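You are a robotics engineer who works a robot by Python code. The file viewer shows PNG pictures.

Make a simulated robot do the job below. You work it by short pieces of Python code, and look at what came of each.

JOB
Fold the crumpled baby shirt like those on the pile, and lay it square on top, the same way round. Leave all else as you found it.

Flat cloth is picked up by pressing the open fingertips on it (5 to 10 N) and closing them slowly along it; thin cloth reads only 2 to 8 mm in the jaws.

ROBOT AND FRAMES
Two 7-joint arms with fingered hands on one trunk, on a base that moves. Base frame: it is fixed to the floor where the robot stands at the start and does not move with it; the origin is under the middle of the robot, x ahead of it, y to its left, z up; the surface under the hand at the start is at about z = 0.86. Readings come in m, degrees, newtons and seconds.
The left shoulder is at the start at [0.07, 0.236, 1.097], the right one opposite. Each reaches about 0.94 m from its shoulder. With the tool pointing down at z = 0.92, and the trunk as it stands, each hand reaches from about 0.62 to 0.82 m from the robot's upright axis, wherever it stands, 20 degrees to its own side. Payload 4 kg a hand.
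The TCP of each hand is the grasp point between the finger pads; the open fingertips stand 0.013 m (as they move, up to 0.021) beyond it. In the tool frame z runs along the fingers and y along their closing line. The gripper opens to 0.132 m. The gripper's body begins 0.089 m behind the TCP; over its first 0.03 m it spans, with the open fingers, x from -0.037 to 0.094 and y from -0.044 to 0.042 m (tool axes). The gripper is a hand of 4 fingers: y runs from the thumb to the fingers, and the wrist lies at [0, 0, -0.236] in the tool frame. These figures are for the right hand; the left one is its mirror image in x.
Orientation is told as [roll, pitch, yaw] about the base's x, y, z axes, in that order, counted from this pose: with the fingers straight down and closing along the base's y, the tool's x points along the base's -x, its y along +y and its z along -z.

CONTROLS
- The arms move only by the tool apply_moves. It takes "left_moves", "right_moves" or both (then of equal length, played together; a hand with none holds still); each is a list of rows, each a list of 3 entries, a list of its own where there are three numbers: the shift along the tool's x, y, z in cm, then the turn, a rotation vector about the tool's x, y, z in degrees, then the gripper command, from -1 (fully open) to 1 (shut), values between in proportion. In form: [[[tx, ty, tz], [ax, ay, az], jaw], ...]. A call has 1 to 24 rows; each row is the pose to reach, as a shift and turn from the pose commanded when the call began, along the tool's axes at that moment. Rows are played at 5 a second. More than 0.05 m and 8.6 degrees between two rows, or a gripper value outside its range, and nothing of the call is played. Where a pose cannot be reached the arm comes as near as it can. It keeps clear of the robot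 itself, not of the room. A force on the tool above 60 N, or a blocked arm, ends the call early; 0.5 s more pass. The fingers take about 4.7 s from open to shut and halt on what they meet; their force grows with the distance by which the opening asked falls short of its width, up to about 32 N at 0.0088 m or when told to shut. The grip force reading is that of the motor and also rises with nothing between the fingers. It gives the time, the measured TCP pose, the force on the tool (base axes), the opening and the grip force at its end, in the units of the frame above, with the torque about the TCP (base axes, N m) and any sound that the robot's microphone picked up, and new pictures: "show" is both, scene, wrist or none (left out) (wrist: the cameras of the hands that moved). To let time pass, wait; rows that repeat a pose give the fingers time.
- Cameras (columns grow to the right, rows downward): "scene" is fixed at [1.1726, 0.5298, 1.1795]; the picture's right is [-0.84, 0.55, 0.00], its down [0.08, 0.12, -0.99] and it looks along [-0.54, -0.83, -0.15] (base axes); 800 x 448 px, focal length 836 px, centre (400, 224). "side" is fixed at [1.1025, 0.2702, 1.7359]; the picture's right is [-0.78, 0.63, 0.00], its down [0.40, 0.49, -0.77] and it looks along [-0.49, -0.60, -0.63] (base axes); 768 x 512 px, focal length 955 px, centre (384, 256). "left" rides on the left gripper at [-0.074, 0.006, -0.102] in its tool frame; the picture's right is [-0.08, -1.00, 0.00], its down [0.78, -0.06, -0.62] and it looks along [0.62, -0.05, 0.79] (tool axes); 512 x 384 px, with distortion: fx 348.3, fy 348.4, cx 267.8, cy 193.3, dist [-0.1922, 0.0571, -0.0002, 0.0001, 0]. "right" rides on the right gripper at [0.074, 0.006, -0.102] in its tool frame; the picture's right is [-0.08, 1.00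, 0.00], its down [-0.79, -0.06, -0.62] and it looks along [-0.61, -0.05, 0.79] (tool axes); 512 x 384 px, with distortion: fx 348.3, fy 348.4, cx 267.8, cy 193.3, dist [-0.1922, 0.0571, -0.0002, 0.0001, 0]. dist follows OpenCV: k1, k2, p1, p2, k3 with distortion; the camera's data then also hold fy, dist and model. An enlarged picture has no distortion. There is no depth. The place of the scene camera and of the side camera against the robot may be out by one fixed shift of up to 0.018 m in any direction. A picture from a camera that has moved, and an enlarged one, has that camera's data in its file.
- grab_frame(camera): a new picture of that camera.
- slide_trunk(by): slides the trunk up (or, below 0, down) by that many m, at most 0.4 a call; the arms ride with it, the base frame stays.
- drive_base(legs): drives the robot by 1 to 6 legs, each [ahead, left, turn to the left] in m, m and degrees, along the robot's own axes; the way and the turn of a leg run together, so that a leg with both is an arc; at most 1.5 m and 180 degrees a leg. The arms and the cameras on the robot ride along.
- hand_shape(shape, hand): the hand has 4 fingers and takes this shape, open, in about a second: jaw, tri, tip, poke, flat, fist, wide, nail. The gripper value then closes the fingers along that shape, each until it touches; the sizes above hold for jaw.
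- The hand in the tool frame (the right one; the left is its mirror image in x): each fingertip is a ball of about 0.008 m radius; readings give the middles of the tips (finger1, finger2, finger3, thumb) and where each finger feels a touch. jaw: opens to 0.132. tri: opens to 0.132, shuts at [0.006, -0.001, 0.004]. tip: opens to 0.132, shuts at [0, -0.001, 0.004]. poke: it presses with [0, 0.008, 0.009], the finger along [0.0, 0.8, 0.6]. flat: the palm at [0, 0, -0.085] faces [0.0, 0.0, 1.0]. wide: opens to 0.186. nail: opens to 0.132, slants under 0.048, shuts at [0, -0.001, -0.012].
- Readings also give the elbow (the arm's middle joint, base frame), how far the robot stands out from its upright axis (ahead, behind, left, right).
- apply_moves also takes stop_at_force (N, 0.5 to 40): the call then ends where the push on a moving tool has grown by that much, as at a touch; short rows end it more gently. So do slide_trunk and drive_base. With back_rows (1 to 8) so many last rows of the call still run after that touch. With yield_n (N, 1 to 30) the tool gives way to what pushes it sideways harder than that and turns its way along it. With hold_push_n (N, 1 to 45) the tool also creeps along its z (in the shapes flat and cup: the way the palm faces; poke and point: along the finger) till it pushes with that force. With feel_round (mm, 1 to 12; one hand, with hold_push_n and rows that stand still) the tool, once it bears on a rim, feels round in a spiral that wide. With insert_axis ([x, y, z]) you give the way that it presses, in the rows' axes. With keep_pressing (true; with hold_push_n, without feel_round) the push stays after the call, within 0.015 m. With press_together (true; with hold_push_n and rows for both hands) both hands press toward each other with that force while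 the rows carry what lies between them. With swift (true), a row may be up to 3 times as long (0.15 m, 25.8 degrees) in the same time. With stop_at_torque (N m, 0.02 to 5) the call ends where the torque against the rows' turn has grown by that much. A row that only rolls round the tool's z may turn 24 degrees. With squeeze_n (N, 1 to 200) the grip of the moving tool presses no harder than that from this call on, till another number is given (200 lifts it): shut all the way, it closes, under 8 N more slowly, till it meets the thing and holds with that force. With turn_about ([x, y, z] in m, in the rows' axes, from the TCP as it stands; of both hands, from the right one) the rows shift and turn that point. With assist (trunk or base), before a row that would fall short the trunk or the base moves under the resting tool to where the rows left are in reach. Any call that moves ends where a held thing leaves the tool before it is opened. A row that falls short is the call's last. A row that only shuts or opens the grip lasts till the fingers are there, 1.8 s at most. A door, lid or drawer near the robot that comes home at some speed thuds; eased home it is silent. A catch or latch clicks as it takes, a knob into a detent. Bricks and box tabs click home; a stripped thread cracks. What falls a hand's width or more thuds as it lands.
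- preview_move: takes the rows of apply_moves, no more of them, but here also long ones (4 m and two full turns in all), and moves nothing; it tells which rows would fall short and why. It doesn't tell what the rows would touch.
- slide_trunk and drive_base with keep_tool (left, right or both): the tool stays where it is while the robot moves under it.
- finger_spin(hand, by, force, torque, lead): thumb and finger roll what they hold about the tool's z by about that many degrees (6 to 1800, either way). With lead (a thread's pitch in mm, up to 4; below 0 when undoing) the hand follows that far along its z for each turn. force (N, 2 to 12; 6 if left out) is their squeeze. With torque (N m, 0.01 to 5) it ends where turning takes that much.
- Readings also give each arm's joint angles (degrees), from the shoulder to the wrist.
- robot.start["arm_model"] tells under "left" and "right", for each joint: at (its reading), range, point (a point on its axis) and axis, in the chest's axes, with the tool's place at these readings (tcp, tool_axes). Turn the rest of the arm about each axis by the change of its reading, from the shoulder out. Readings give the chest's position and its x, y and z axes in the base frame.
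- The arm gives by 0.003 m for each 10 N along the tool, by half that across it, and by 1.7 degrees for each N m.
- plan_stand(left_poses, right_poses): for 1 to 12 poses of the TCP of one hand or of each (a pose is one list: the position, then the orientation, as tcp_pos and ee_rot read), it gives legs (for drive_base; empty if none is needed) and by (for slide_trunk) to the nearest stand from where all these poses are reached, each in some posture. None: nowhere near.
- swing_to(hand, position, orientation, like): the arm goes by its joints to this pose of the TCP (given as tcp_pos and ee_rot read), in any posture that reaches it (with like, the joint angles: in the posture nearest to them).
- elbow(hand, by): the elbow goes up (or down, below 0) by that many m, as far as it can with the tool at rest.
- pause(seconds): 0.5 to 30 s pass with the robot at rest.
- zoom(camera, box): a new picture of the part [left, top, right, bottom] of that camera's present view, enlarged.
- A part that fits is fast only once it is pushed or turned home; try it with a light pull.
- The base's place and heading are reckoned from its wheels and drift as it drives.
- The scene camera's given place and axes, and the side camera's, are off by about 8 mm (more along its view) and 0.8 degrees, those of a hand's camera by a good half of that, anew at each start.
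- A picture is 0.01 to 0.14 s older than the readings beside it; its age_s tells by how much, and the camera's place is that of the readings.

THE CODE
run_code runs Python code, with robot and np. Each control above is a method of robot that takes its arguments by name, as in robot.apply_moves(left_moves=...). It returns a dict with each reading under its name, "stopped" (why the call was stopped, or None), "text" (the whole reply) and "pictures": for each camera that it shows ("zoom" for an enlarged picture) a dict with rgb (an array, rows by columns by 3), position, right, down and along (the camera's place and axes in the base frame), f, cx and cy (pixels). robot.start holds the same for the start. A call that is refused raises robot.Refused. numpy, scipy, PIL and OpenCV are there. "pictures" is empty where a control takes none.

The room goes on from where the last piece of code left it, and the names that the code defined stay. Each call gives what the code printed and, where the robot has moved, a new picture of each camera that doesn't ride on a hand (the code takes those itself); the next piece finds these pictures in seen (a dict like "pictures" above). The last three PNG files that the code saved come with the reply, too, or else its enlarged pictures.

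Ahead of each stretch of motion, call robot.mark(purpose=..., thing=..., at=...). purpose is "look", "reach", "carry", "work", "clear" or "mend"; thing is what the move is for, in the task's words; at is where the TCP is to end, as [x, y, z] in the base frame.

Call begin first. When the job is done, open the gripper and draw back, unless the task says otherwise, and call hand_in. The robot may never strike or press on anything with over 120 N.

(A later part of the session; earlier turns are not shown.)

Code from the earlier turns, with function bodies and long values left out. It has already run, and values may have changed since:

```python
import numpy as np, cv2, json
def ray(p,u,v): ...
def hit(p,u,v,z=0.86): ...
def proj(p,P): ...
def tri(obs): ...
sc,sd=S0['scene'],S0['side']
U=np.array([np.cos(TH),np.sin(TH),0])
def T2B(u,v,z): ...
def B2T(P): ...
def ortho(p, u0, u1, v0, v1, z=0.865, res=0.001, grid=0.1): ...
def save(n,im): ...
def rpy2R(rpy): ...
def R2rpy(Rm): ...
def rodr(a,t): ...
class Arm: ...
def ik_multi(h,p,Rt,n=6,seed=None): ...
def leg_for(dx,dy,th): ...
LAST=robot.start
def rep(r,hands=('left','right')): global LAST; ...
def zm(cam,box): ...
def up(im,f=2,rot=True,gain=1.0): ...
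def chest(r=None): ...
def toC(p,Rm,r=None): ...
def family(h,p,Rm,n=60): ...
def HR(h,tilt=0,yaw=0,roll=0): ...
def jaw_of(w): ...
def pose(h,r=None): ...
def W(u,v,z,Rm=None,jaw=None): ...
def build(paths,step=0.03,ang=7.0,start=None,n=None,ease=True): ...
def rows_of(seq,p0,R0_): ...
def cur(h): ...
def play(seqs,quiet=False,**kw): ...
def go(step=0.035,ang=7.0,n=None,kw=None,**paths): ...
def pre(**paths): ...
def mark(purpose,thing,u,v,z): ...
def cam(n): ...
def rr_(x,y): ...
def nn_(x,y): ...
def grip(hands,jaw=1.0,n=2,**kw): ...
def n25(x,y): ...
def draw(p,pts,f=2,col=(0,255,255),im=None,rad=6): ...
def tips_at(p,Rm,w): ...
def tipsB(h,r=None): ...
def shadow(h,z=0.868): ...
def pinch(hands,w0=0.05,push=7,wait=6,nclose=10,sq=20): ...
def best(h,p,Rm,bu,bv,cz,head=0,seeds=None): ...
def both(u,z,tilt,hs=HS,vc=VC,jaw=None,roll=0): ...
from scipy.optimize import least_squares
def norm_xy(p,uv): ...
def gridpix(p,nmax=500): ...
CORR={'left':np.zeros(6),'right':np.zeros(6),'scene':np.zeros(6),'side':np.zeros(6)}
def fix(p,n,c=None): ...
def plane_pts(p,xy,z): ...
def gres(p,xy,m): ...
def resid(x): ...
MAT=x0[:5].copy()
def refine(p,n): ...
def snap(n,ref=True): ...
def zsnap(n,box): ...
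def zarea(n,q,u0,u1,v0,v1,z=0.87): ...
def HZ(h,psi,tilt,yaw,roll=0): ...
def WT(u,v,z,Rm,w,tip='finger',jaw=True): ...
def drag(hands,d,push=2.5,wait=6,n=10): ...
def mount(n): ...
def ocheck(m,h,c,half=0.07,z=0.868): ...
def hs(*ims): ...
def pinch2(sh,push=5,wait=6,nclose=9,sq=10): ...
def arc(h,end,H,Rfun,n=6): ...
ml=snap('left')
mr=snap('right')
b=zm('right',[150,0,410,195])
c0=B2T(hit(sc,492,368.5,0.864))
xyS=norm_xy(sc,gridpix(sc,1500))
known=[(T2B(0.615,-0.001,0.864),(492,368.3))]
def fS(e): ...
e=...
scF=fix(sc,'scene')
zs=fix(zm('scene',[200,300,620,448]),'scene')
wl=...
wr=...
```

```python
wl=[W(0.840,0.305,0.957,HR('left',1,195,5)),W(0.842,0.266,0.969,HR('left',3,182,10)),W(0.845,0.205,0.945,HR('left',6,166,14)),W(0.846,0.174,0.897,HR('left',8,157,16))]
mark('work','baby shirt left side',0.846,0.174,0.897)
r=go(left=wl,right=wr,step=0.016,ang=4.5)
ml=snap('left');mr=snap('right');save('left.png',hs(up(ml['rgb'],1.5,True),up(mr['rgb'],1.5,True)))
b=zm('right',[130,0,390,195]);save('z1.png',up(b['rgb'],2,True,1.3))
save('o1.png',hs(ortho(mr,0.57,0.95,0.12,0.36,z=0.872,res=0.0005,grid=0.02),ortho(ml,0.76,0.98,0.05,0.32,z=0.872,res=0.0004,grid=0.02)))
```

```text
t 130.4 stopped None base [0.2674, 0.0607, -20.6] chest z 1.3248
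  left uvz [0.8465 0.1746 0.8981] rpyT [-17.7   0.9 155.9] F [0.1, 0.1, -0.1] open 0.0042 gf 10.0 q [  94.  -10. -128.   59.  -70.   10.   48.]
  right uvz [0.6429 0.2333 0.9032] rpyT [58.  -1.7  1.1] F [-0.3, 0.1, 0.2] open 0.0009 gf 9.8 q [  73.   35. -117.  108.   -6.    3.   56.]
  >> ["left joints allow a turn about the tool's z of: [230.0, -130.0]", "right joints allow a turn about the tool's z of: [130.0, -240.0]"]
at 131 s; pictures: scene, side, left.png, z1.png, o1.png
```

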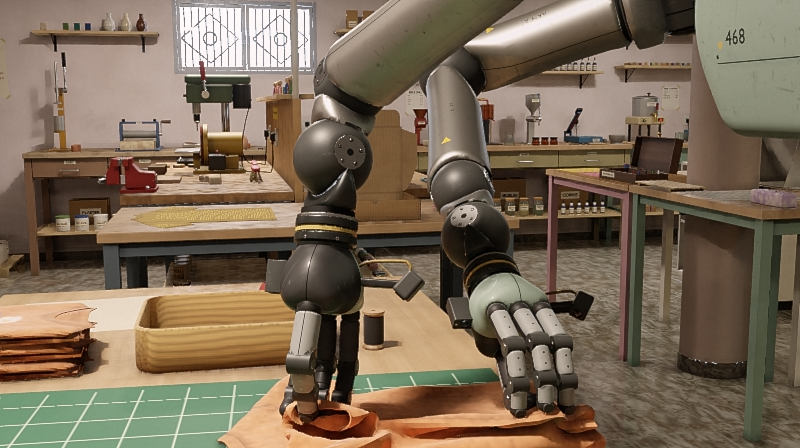

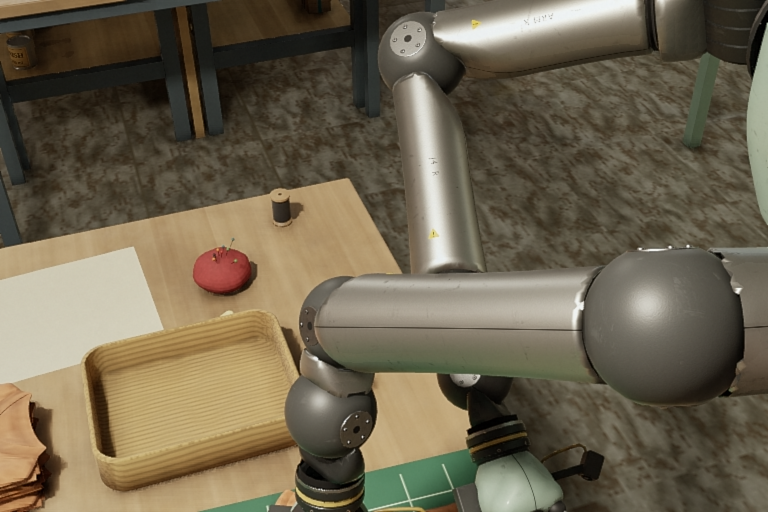

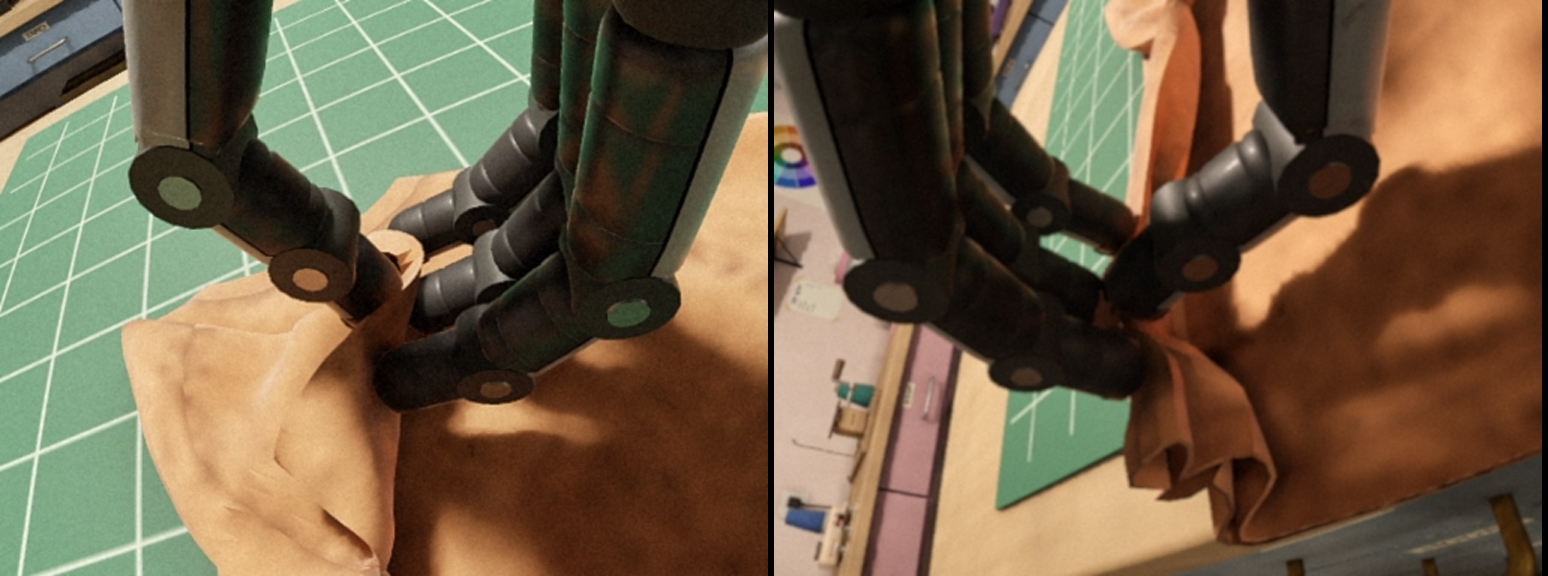

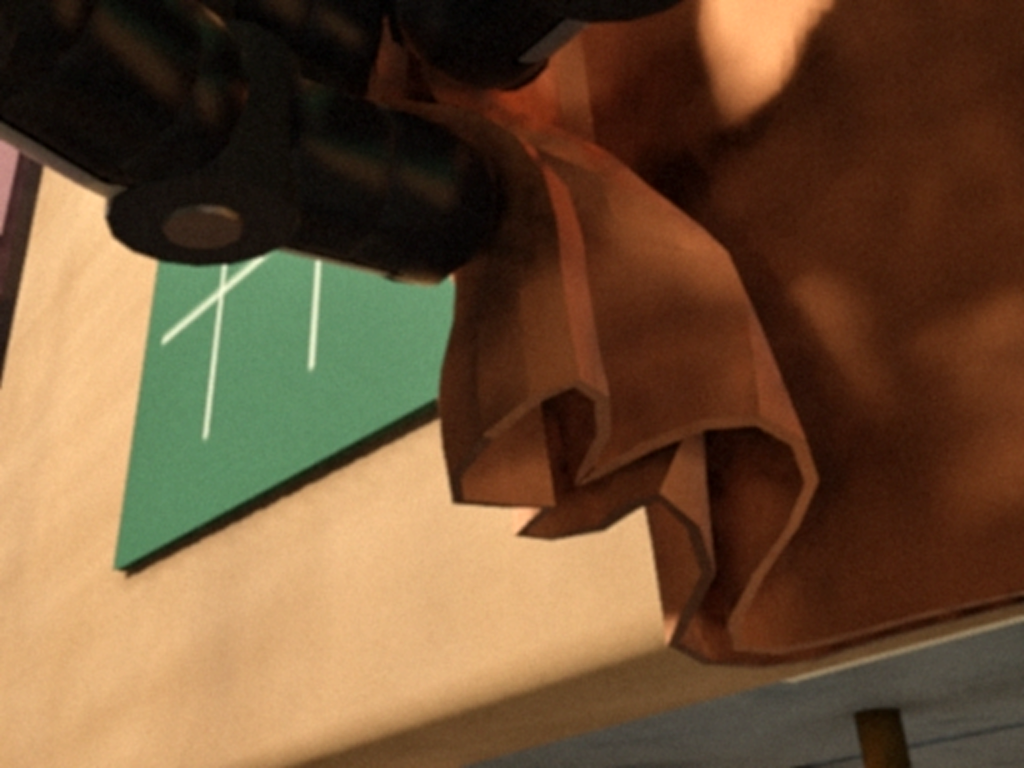

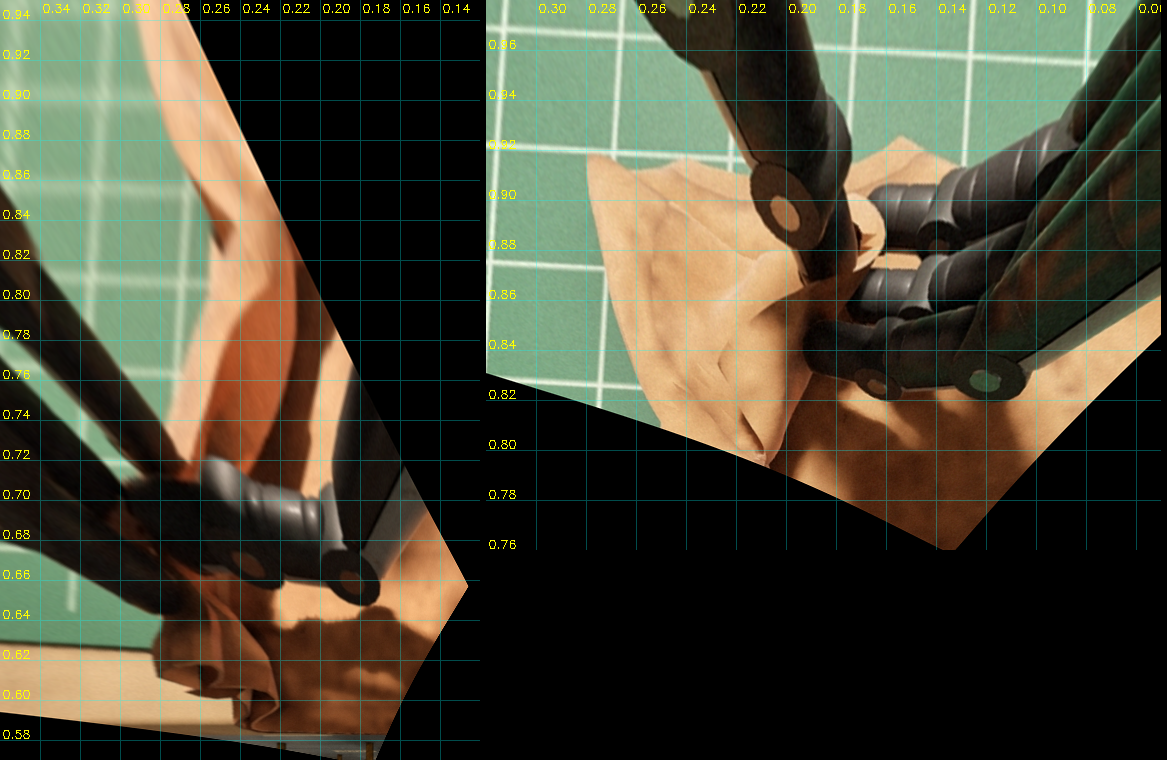

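```python
bF=fix(b,'right')
def hitu(p,px,u):
    o,d=ray(p,*px);return B2T(o+d*(u-o@U)/(d@U))
for nm,pts in (('front',[(800,660),(720,660),(675,640),(708,575),(700,535),(665,500),(600,525),(520,533),(550,505),(457,498),(470,460),(530,405),(580,390)]),('back',[(800,650),(730,635),(790,540),(812,480),(795,440),(755,425),(680,432),(580,482),(602,440),(600,410),(580,390)])):
    P=np.array([hitu(bF,rr_(*a),0.584) for a in pts]);print(nm,np.round(P[:,1:],3).tolist(),np.linalg.norm(np.diff(P,axis=0),axis=1).sum())
print(B2T(tipsB('right')))
a=zm('scene',[380,348,620,448]);save('z3.png',up(a['rgb'],1.7,False,1.3))
a=zm('scene',[200,348,440,448]);save('z2.png',up(a['rgb'],1.7,False,1.3))
c=zm('right',[180,150,380,384]);save('z1.png',up(c['rgb'],2,True,1.3))
```

```text
front [[0.241, 0.86], [0.243, 0.868], [0.238, 0.878], [0.219, 0.89], [0.211, 0.898], [0.206, 0.905], [0.212, 0.906], [0.215, 0.909], [0.209, 0.911], [0.21, 0.917], [0.204, 0.92], [0.196, 0.922], [0.193, 0.921]] 0.10432175364503345
back [[0.237, 0.863], [0.234, 0.874], [0.209, 0.891], [0.199, 0.899], [0.194, 0.905], [0.193, 0.909], [0.196, 0.912], [0.205, 0.912], [0.198, 0.915], [0.195, 0.918], [0.193, 0.921]] 0.09477799491660957
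[[0.6194 0.237  0.9032]
 [0.6429 0.2446 0.9096]
 [0.6655 0.2372 0.9039]
 [0.6435 0.2311 0.8988]]
at 131 s; pictures: z3.png, z2.png, z1.png
```

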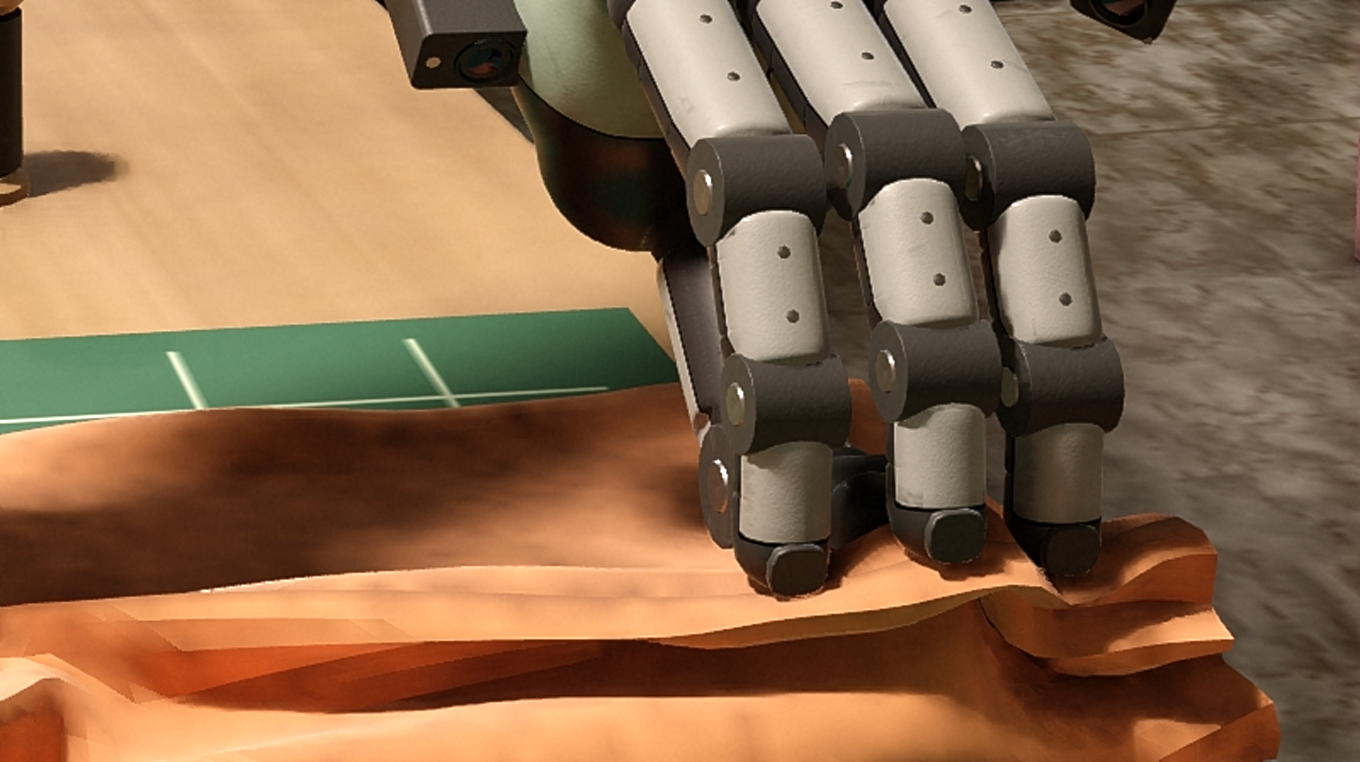

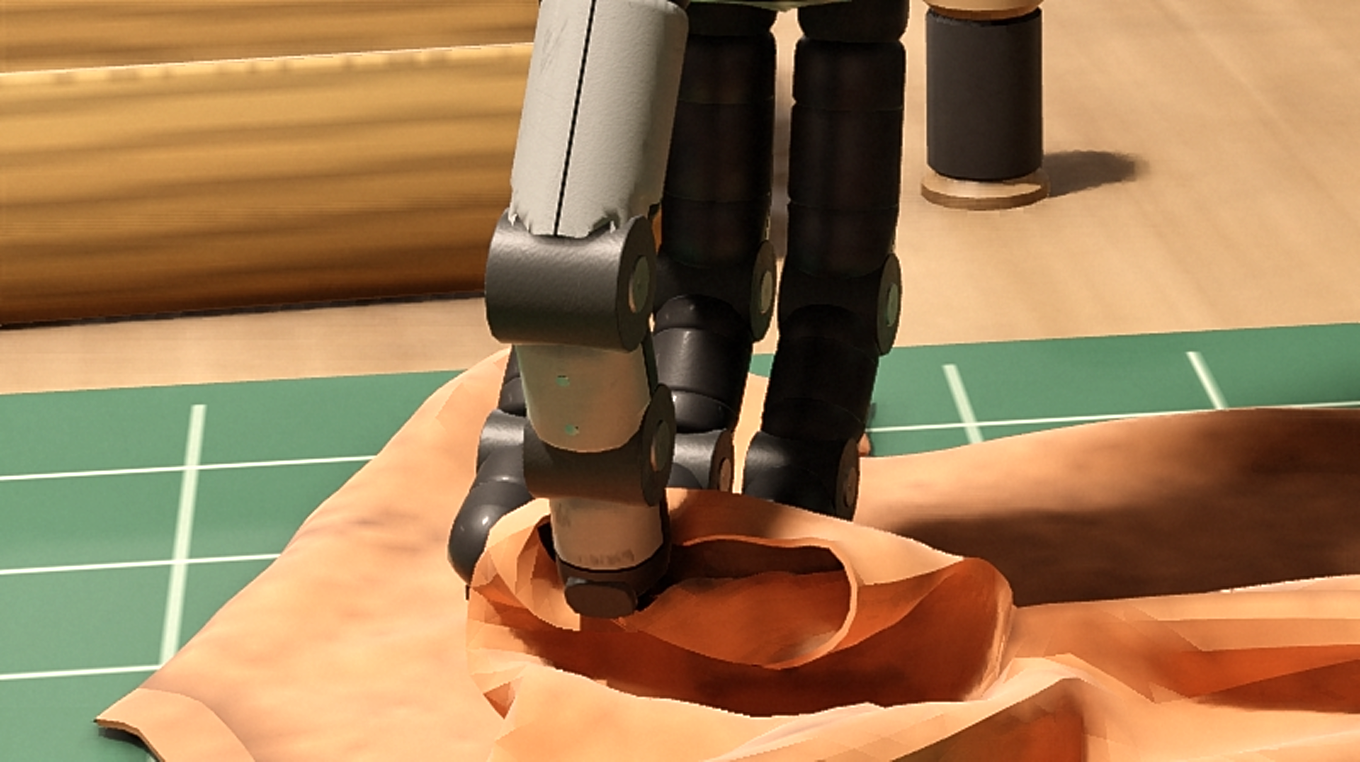

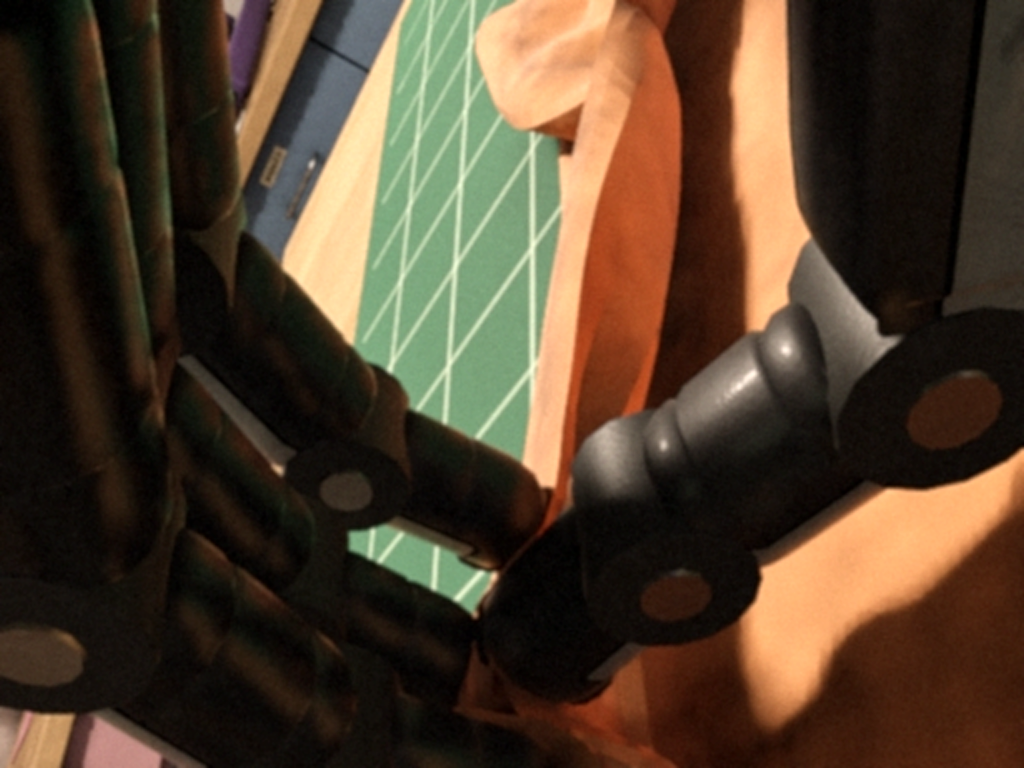

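```python
mark('work','baby shirt left side',0.846,0.16,0.895)
wl=[W(0.847,0.158,0.897,HR('left',8,157,16))]
wr=[W(0.643,0.193,0.901,HR('right',0,-178,58))]
r=go(left=wl,right=wr,step=0.008)
mr=snap('right');b1=zm('right',[130,0,390,195])
a=zm('scene',[260,348,620,448]);save('z3.png',up(a['rgb'],1.7,False,1.3))
save('z1.png',hs(up(mr['rgb'],1.5,True,1.2),up(b1['rgb'],1.5,True,1.3)))
```

```text
t 132.1 stopped None base [0.2674, 0.0607, -20.6] chest z 1.3271
  left uvz [0.8469 0.1576 0.897 ] rpyT [-17.7   0.9 155.9] F [0.2, 0.2, -0.1] open 0.0042 gf 9.7 q [  92.  -13. -129.   55.  -70.   11.   47.]
  right uvz [0.6429 0.1931 0.901 ] rpyT [58.  -1.7  1.2] F [-0.1, 0.0, -0.2] open 0.0009 gf 10.1 q [  73.   40. -119.  110.   -5.    6.   54.]
  >> ["left joints allow a turn about the tool's z of: [230.0, -130.0]", "right joints allow a turn about the tool's z of: [130.0, -230.0]"]
at 132 s; pictures: scene, side, z3.png, z1.png
```

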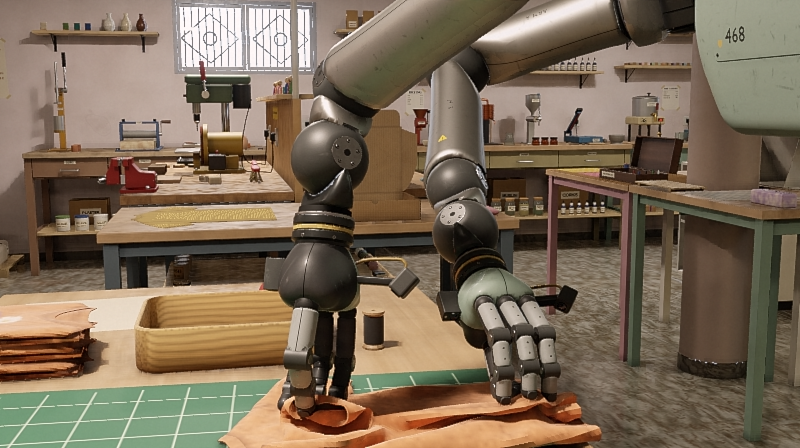

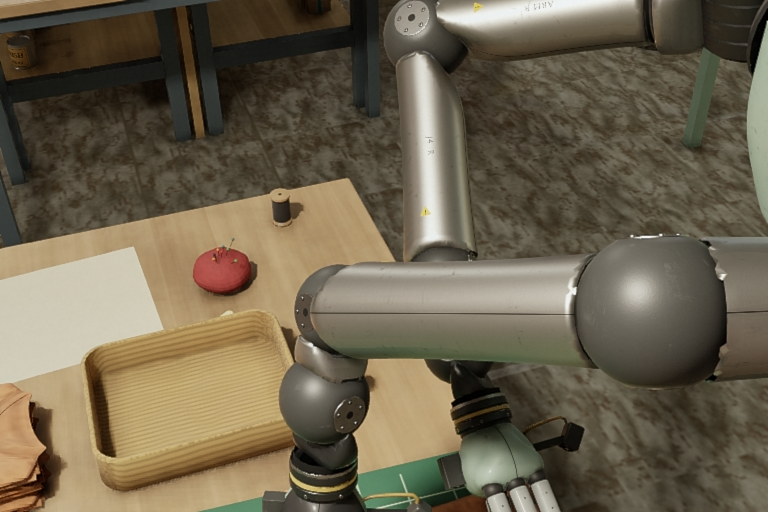

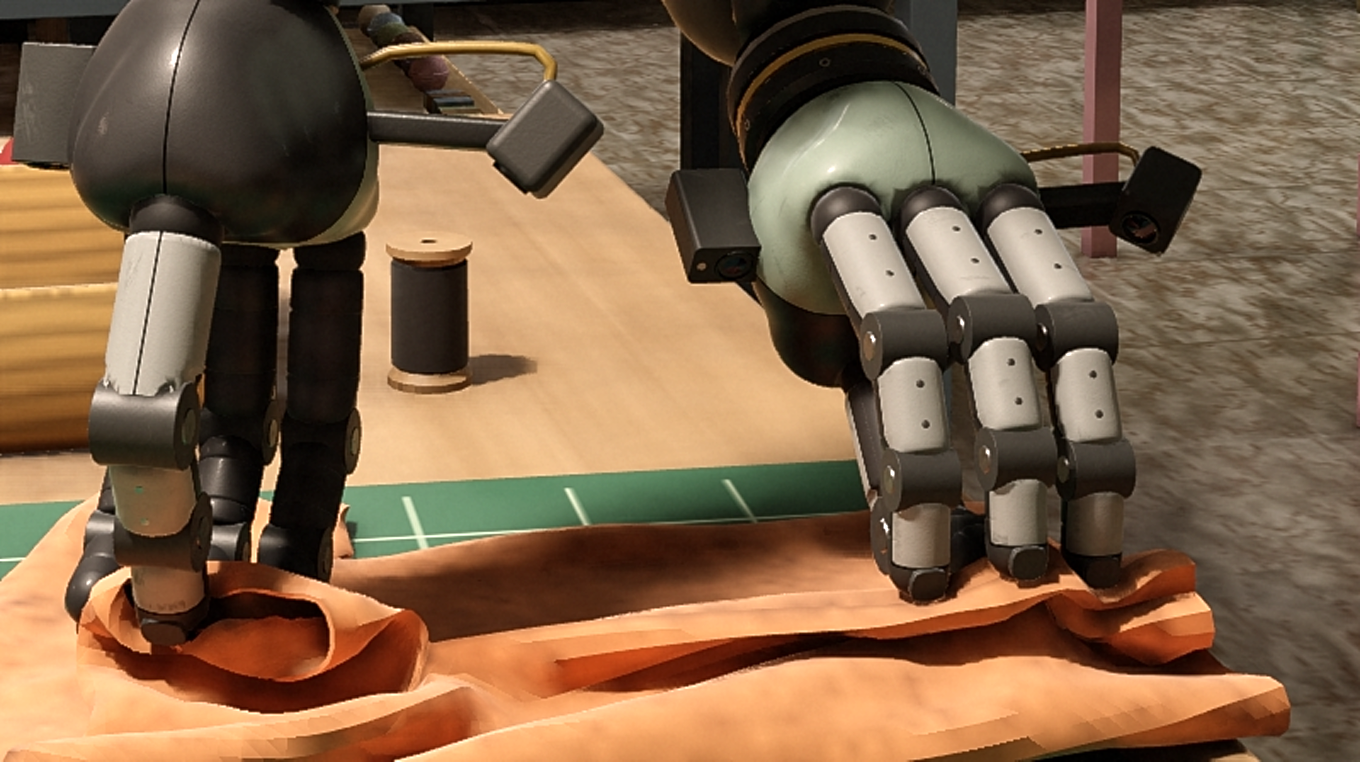

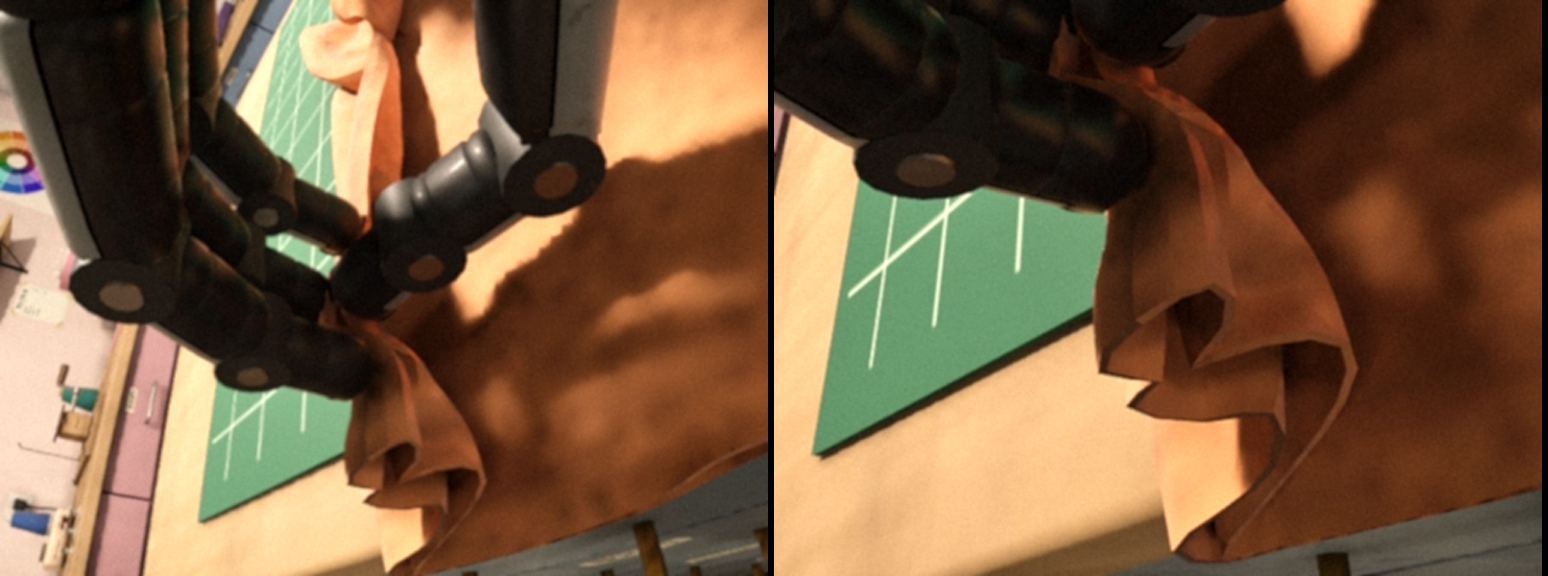

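```python
mark('mend','baby shirt left side',0.643,0.299,0.877)
L0=W(0.846,0.176,0.895,HR('left',8,157,16))
wl=[W(0.846,0.172,0.896,HR('left',8,157,16)),L0,L0,L0]
wr=[W(0.643,0.236,0.905,HR('right',0,-178,50)),W(0.643,0.268,0.903,HR('right',0,-178,24)),W(0.643,0.29,0.889,HR('right',0,-178,5)),W(0.643,0.298,0.878,HR('right',0,-178,0))]
r=go(left=wl,right=wr,step=0.012,ang=5)
mr=snap('right');b1=zm('right',[130,0,390,195])
a=zm('scene',[260,348,620,448]);save('z3.png',up(a['rgb'],1.7,False,1.3))
save('z1.png',hs(up(mr['rgb'],1.5,True,1.2),up(b1['rgb'],1.5,True,1.3)))
```

```text
t 135.6 stopped None base [0.2674, 0.0607, -20.6] chest z 1.326
  left uvz [0.8457 0.1768 0.8948] rpyT [-18.    0.7 155.6] F [-0.1, 0.6, -0.1] open 0.0042 gf 10.1 q [  93.  -10. -129.   59.  -70.    9.   48.]
  right uvz [0.6438 0.2738 0.9019] rpyT [19.1 -0.9  1.8] F [0.1, -0.2, -0.1] open 0.0009 gf 9.8 q [ 103.   -4. -129.  103.  -30.   -1.  102.]
  >> ['right hand out of reach, approached as far as the arm can: row 12 (row 12: the arm would meet the other arm; short by 0.006 m and 5.0 degrees)', "left joints allow a turn about the tool's z of: [0.0, -130.0]", "right joints allow a turn about the tool's z of: [0.0, -280.0]"]
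at 136 s; pictures: scene, side, z3.png, z1.png
```

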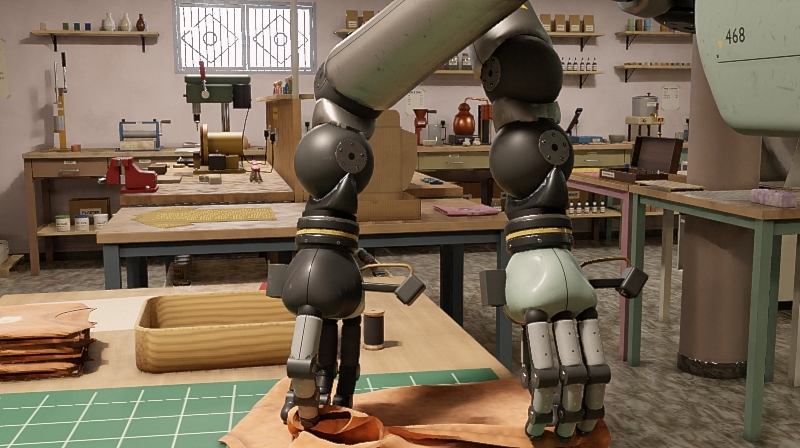

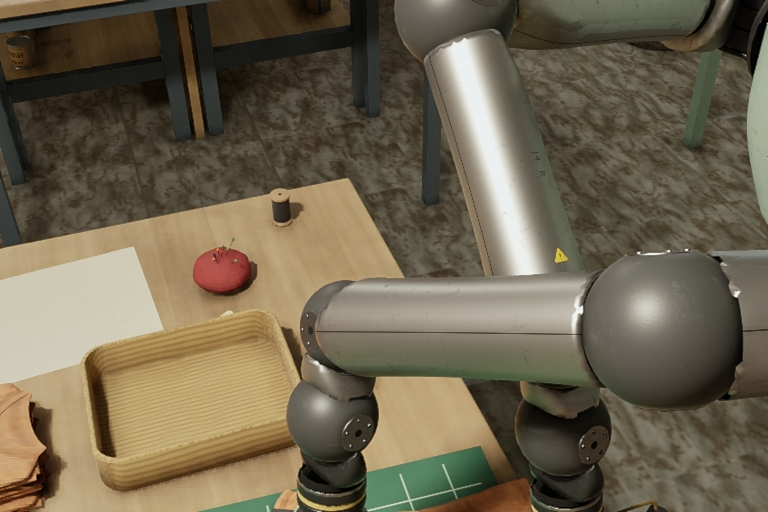

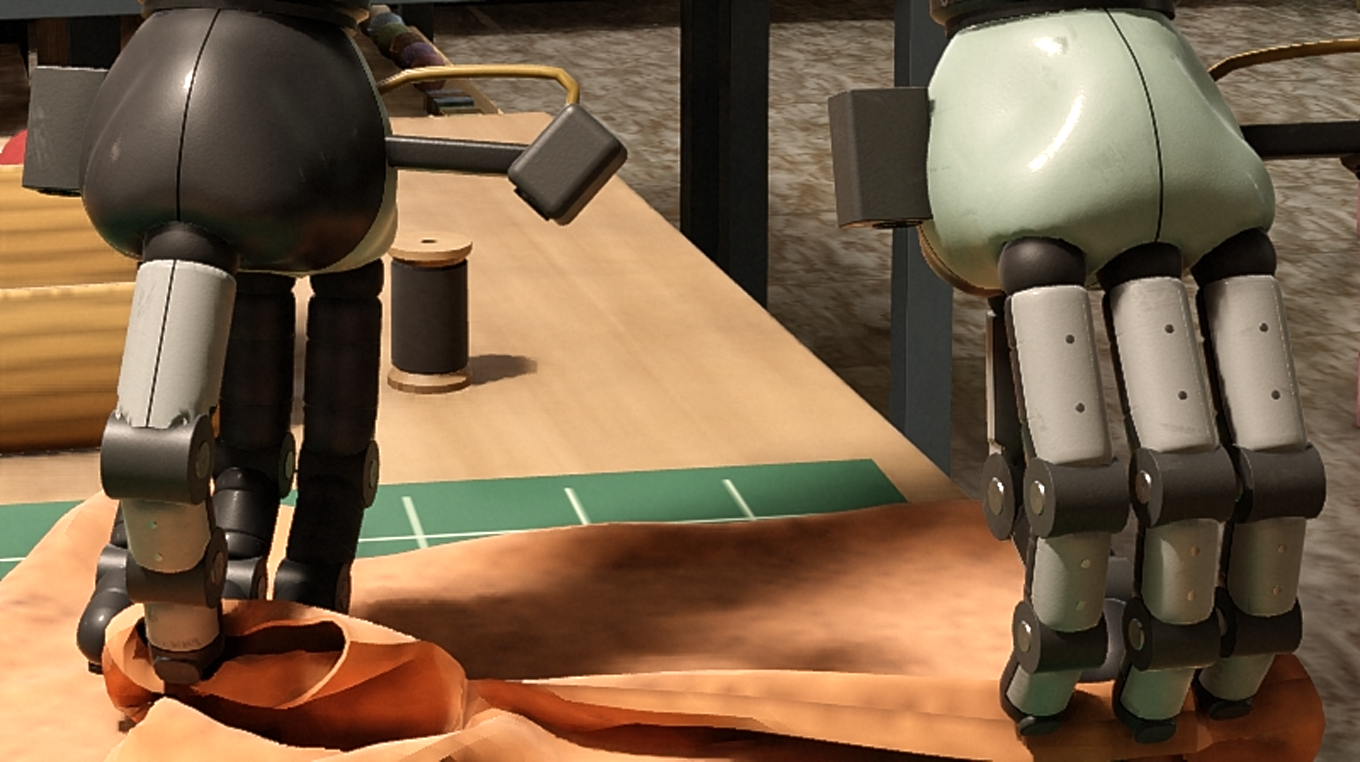

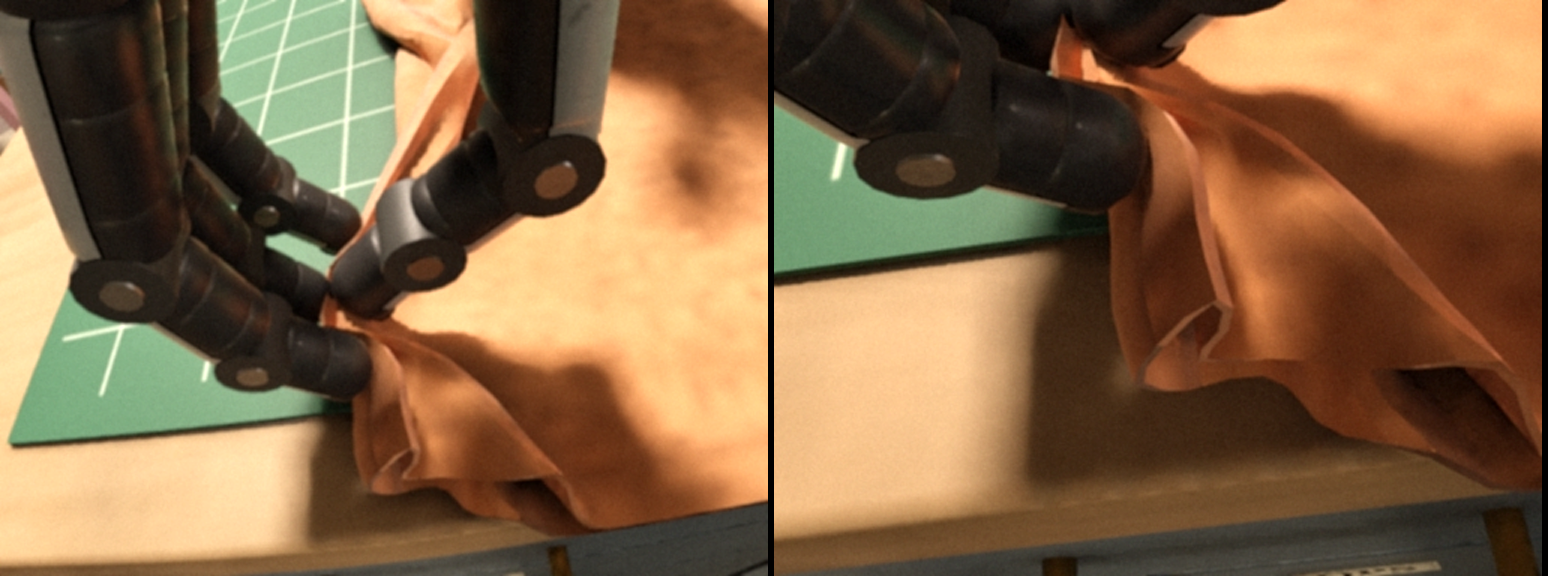

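```python
mark('clear','baby shirt left sleeve',0.78,0.40,1.06)
r=go(left=[W(0.846,0.176,0.897,HR('left',8,157,14),jaw_of(0.03))],n=5)
wl=[W(0.848,0.18,0.94,HR('left',8,155,8),jaw_of(0.04)),W(0.84,0.32,1.03,HR('left',15,80,-12),jaw_of(0.07)),W(0.78,0.40,1.05,HR('left',25,0,-25),jaw_of(0.10))]
pre(left=wl)
r=go(left=wl,step=0.03,ang=8)
mark('mend','baby shirt left side',0.643,0.299,0.877)
r=go(right=[W(0.643,0.29,0.889,HR('right',0,-178,5)),W(0.643,0.298,0.878,HR('right',0,-178,0))],step=0.01,ang=5)
ml=snap('left');mr=snap('right');b1=zm('right',[130,0,390,195])
save('left.png',up(ml['rgb'],2,False))
save('z1.png',hs(up(mr['rgb'],1.5,True,1.2),up(b1['rgb'],1.5,True,1.3)))
```

```text
t 137.3 stopped None base [0.2674, 0.0607, -20.6] chest z 1.3264
  left uvz [0.8469 0.1761 0.8972] rpyT [-15.8   1.8 155.7] F [0.2, 0.0, -0.4] open 0.0306 gf 0.1 q [  94.   -8. -127.   62.  -68.    8.   48.]
  >> ["left joints allow a turn about the tool's z of: [230.0, -130.0]"]
preview: every row is in reach
left fingertips at the last pose, as now bent (base frame): [[0.897, 0.122, 1.045], [0.876, 0.126, 1.036], [0.855, 0.129, 1.027], [0.861, 0.087, 1.058]]
t 143.3 stopped None base [0.2674, 0.0607, -20.6] chest z 1.3266
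  left uvz [0.7785 0.3993 1.0495] rpyT [-27.1 -22.5  11.3] F [0.2, -0.6, 0.6] open 0.099 gf 0.0 q [ 113.   72. -120.  122.  -45.   -3. -126.]
  >> ["left joints allow a turn about the tool's z of: [40.0, -300.0]"]
t 145.3 stopped None base [0.2674, 0.0607, -20.6] chest z 1.3279
  right uvz [0.6421 0.2963 0.8776] rpyT [0.  0.  2.1] F [0.2, 0.5, 0.9] open 0.0009 gf 9.9 q [  96.  -20. -123.   82.  -56.   10.  101.]
  >> ["right joints allow a turn about the tool's z of: [80.0, -270.0]"]
at 145 s; pictures: scene, side, left.png, z1.png
```

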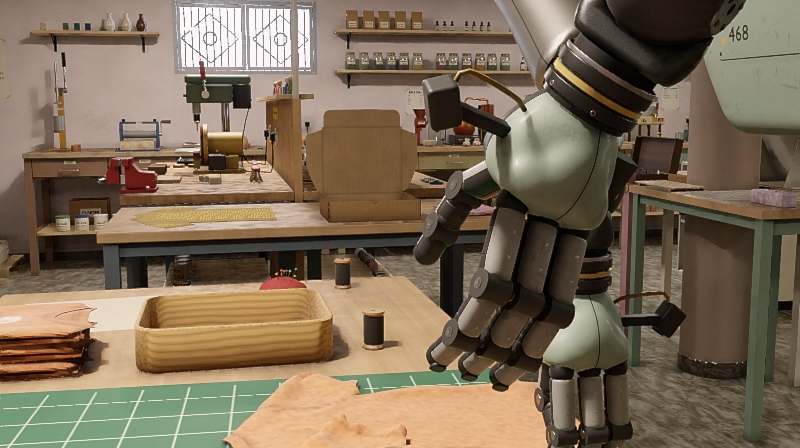

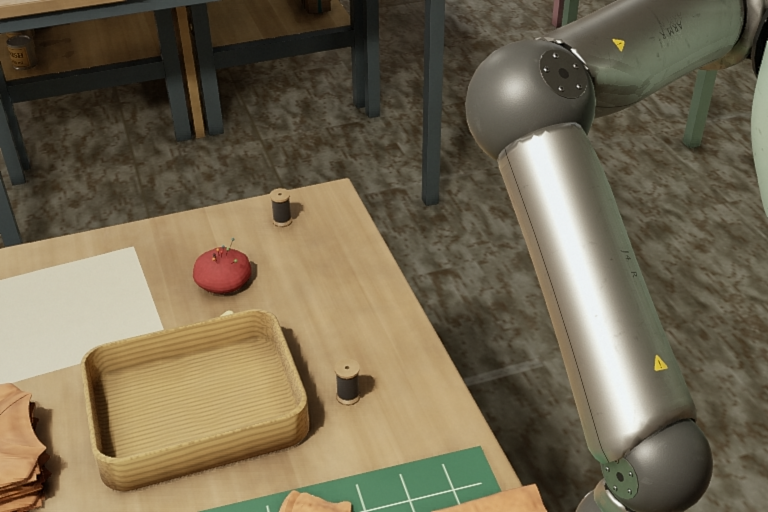

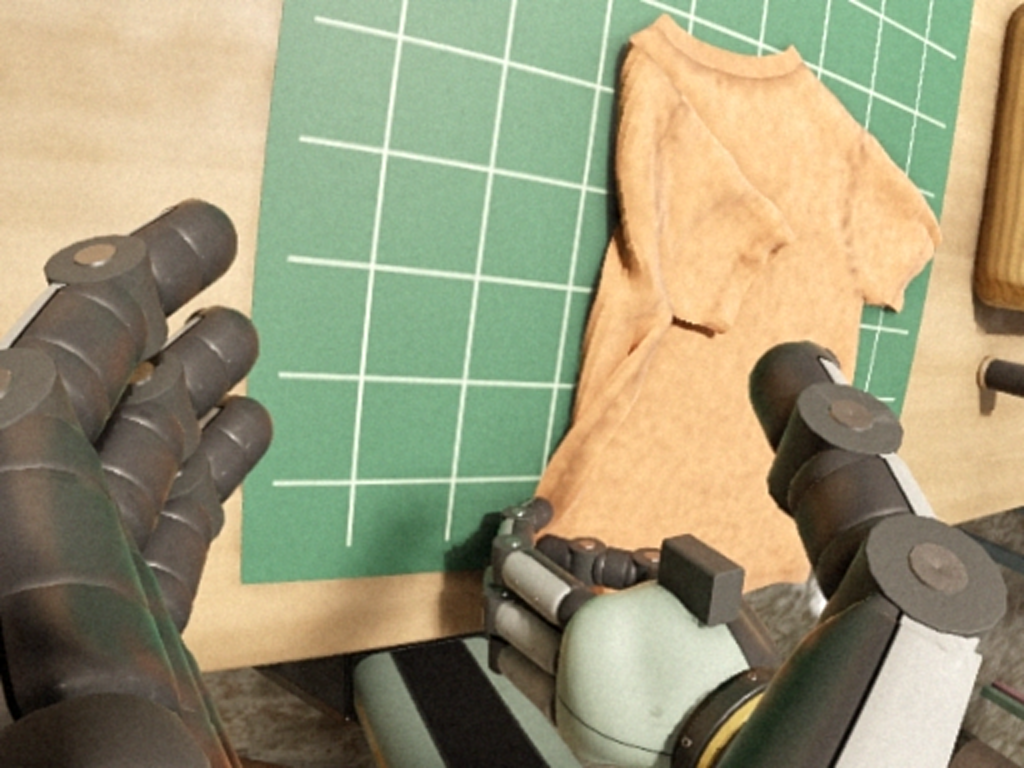

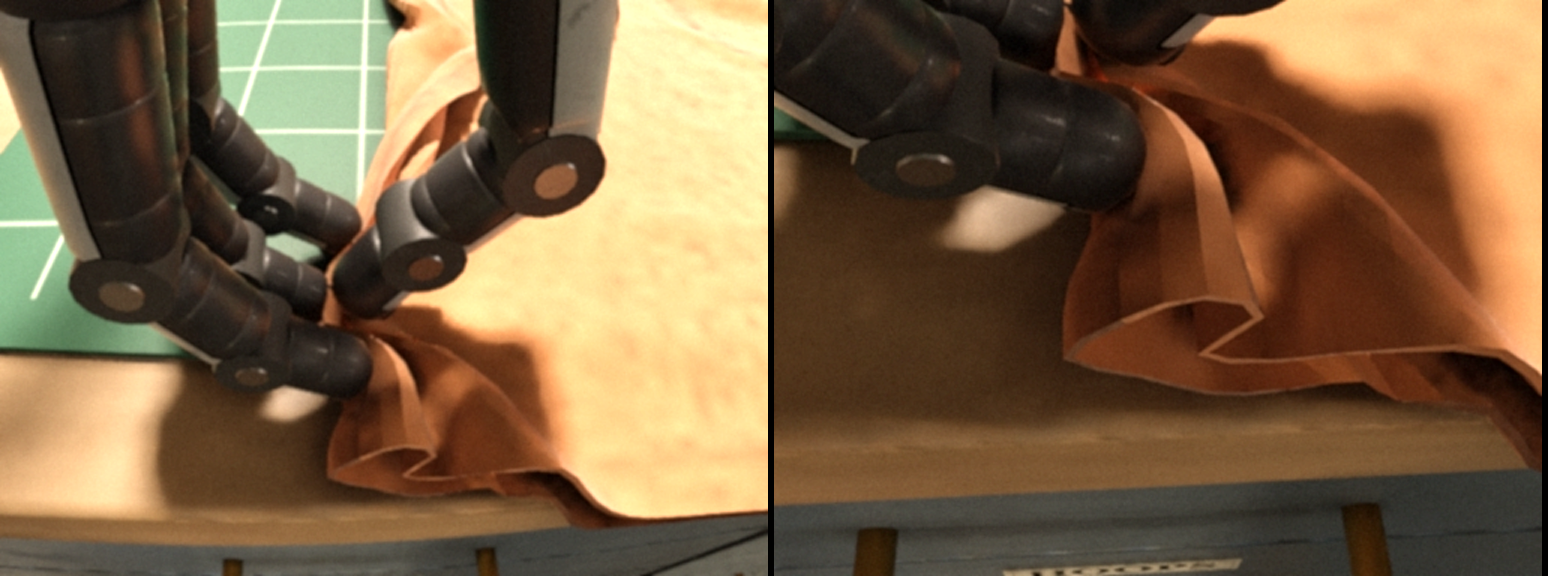

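```python
zl7=zarea('left',ml,0.57,0.95,0.0,0.34)
save('o1.png',ortho(zl7,0.55,0.96,-0.03,0.36,z=0.870,res=0.0004,grid=0.05))
c=zarea('left',ml,0.62,0.93,0.17,0.31);save('z1.png',up(c['rgb'],2.5,False))
```

```text
at 145 s; pictures: o1.png, z1.png
```

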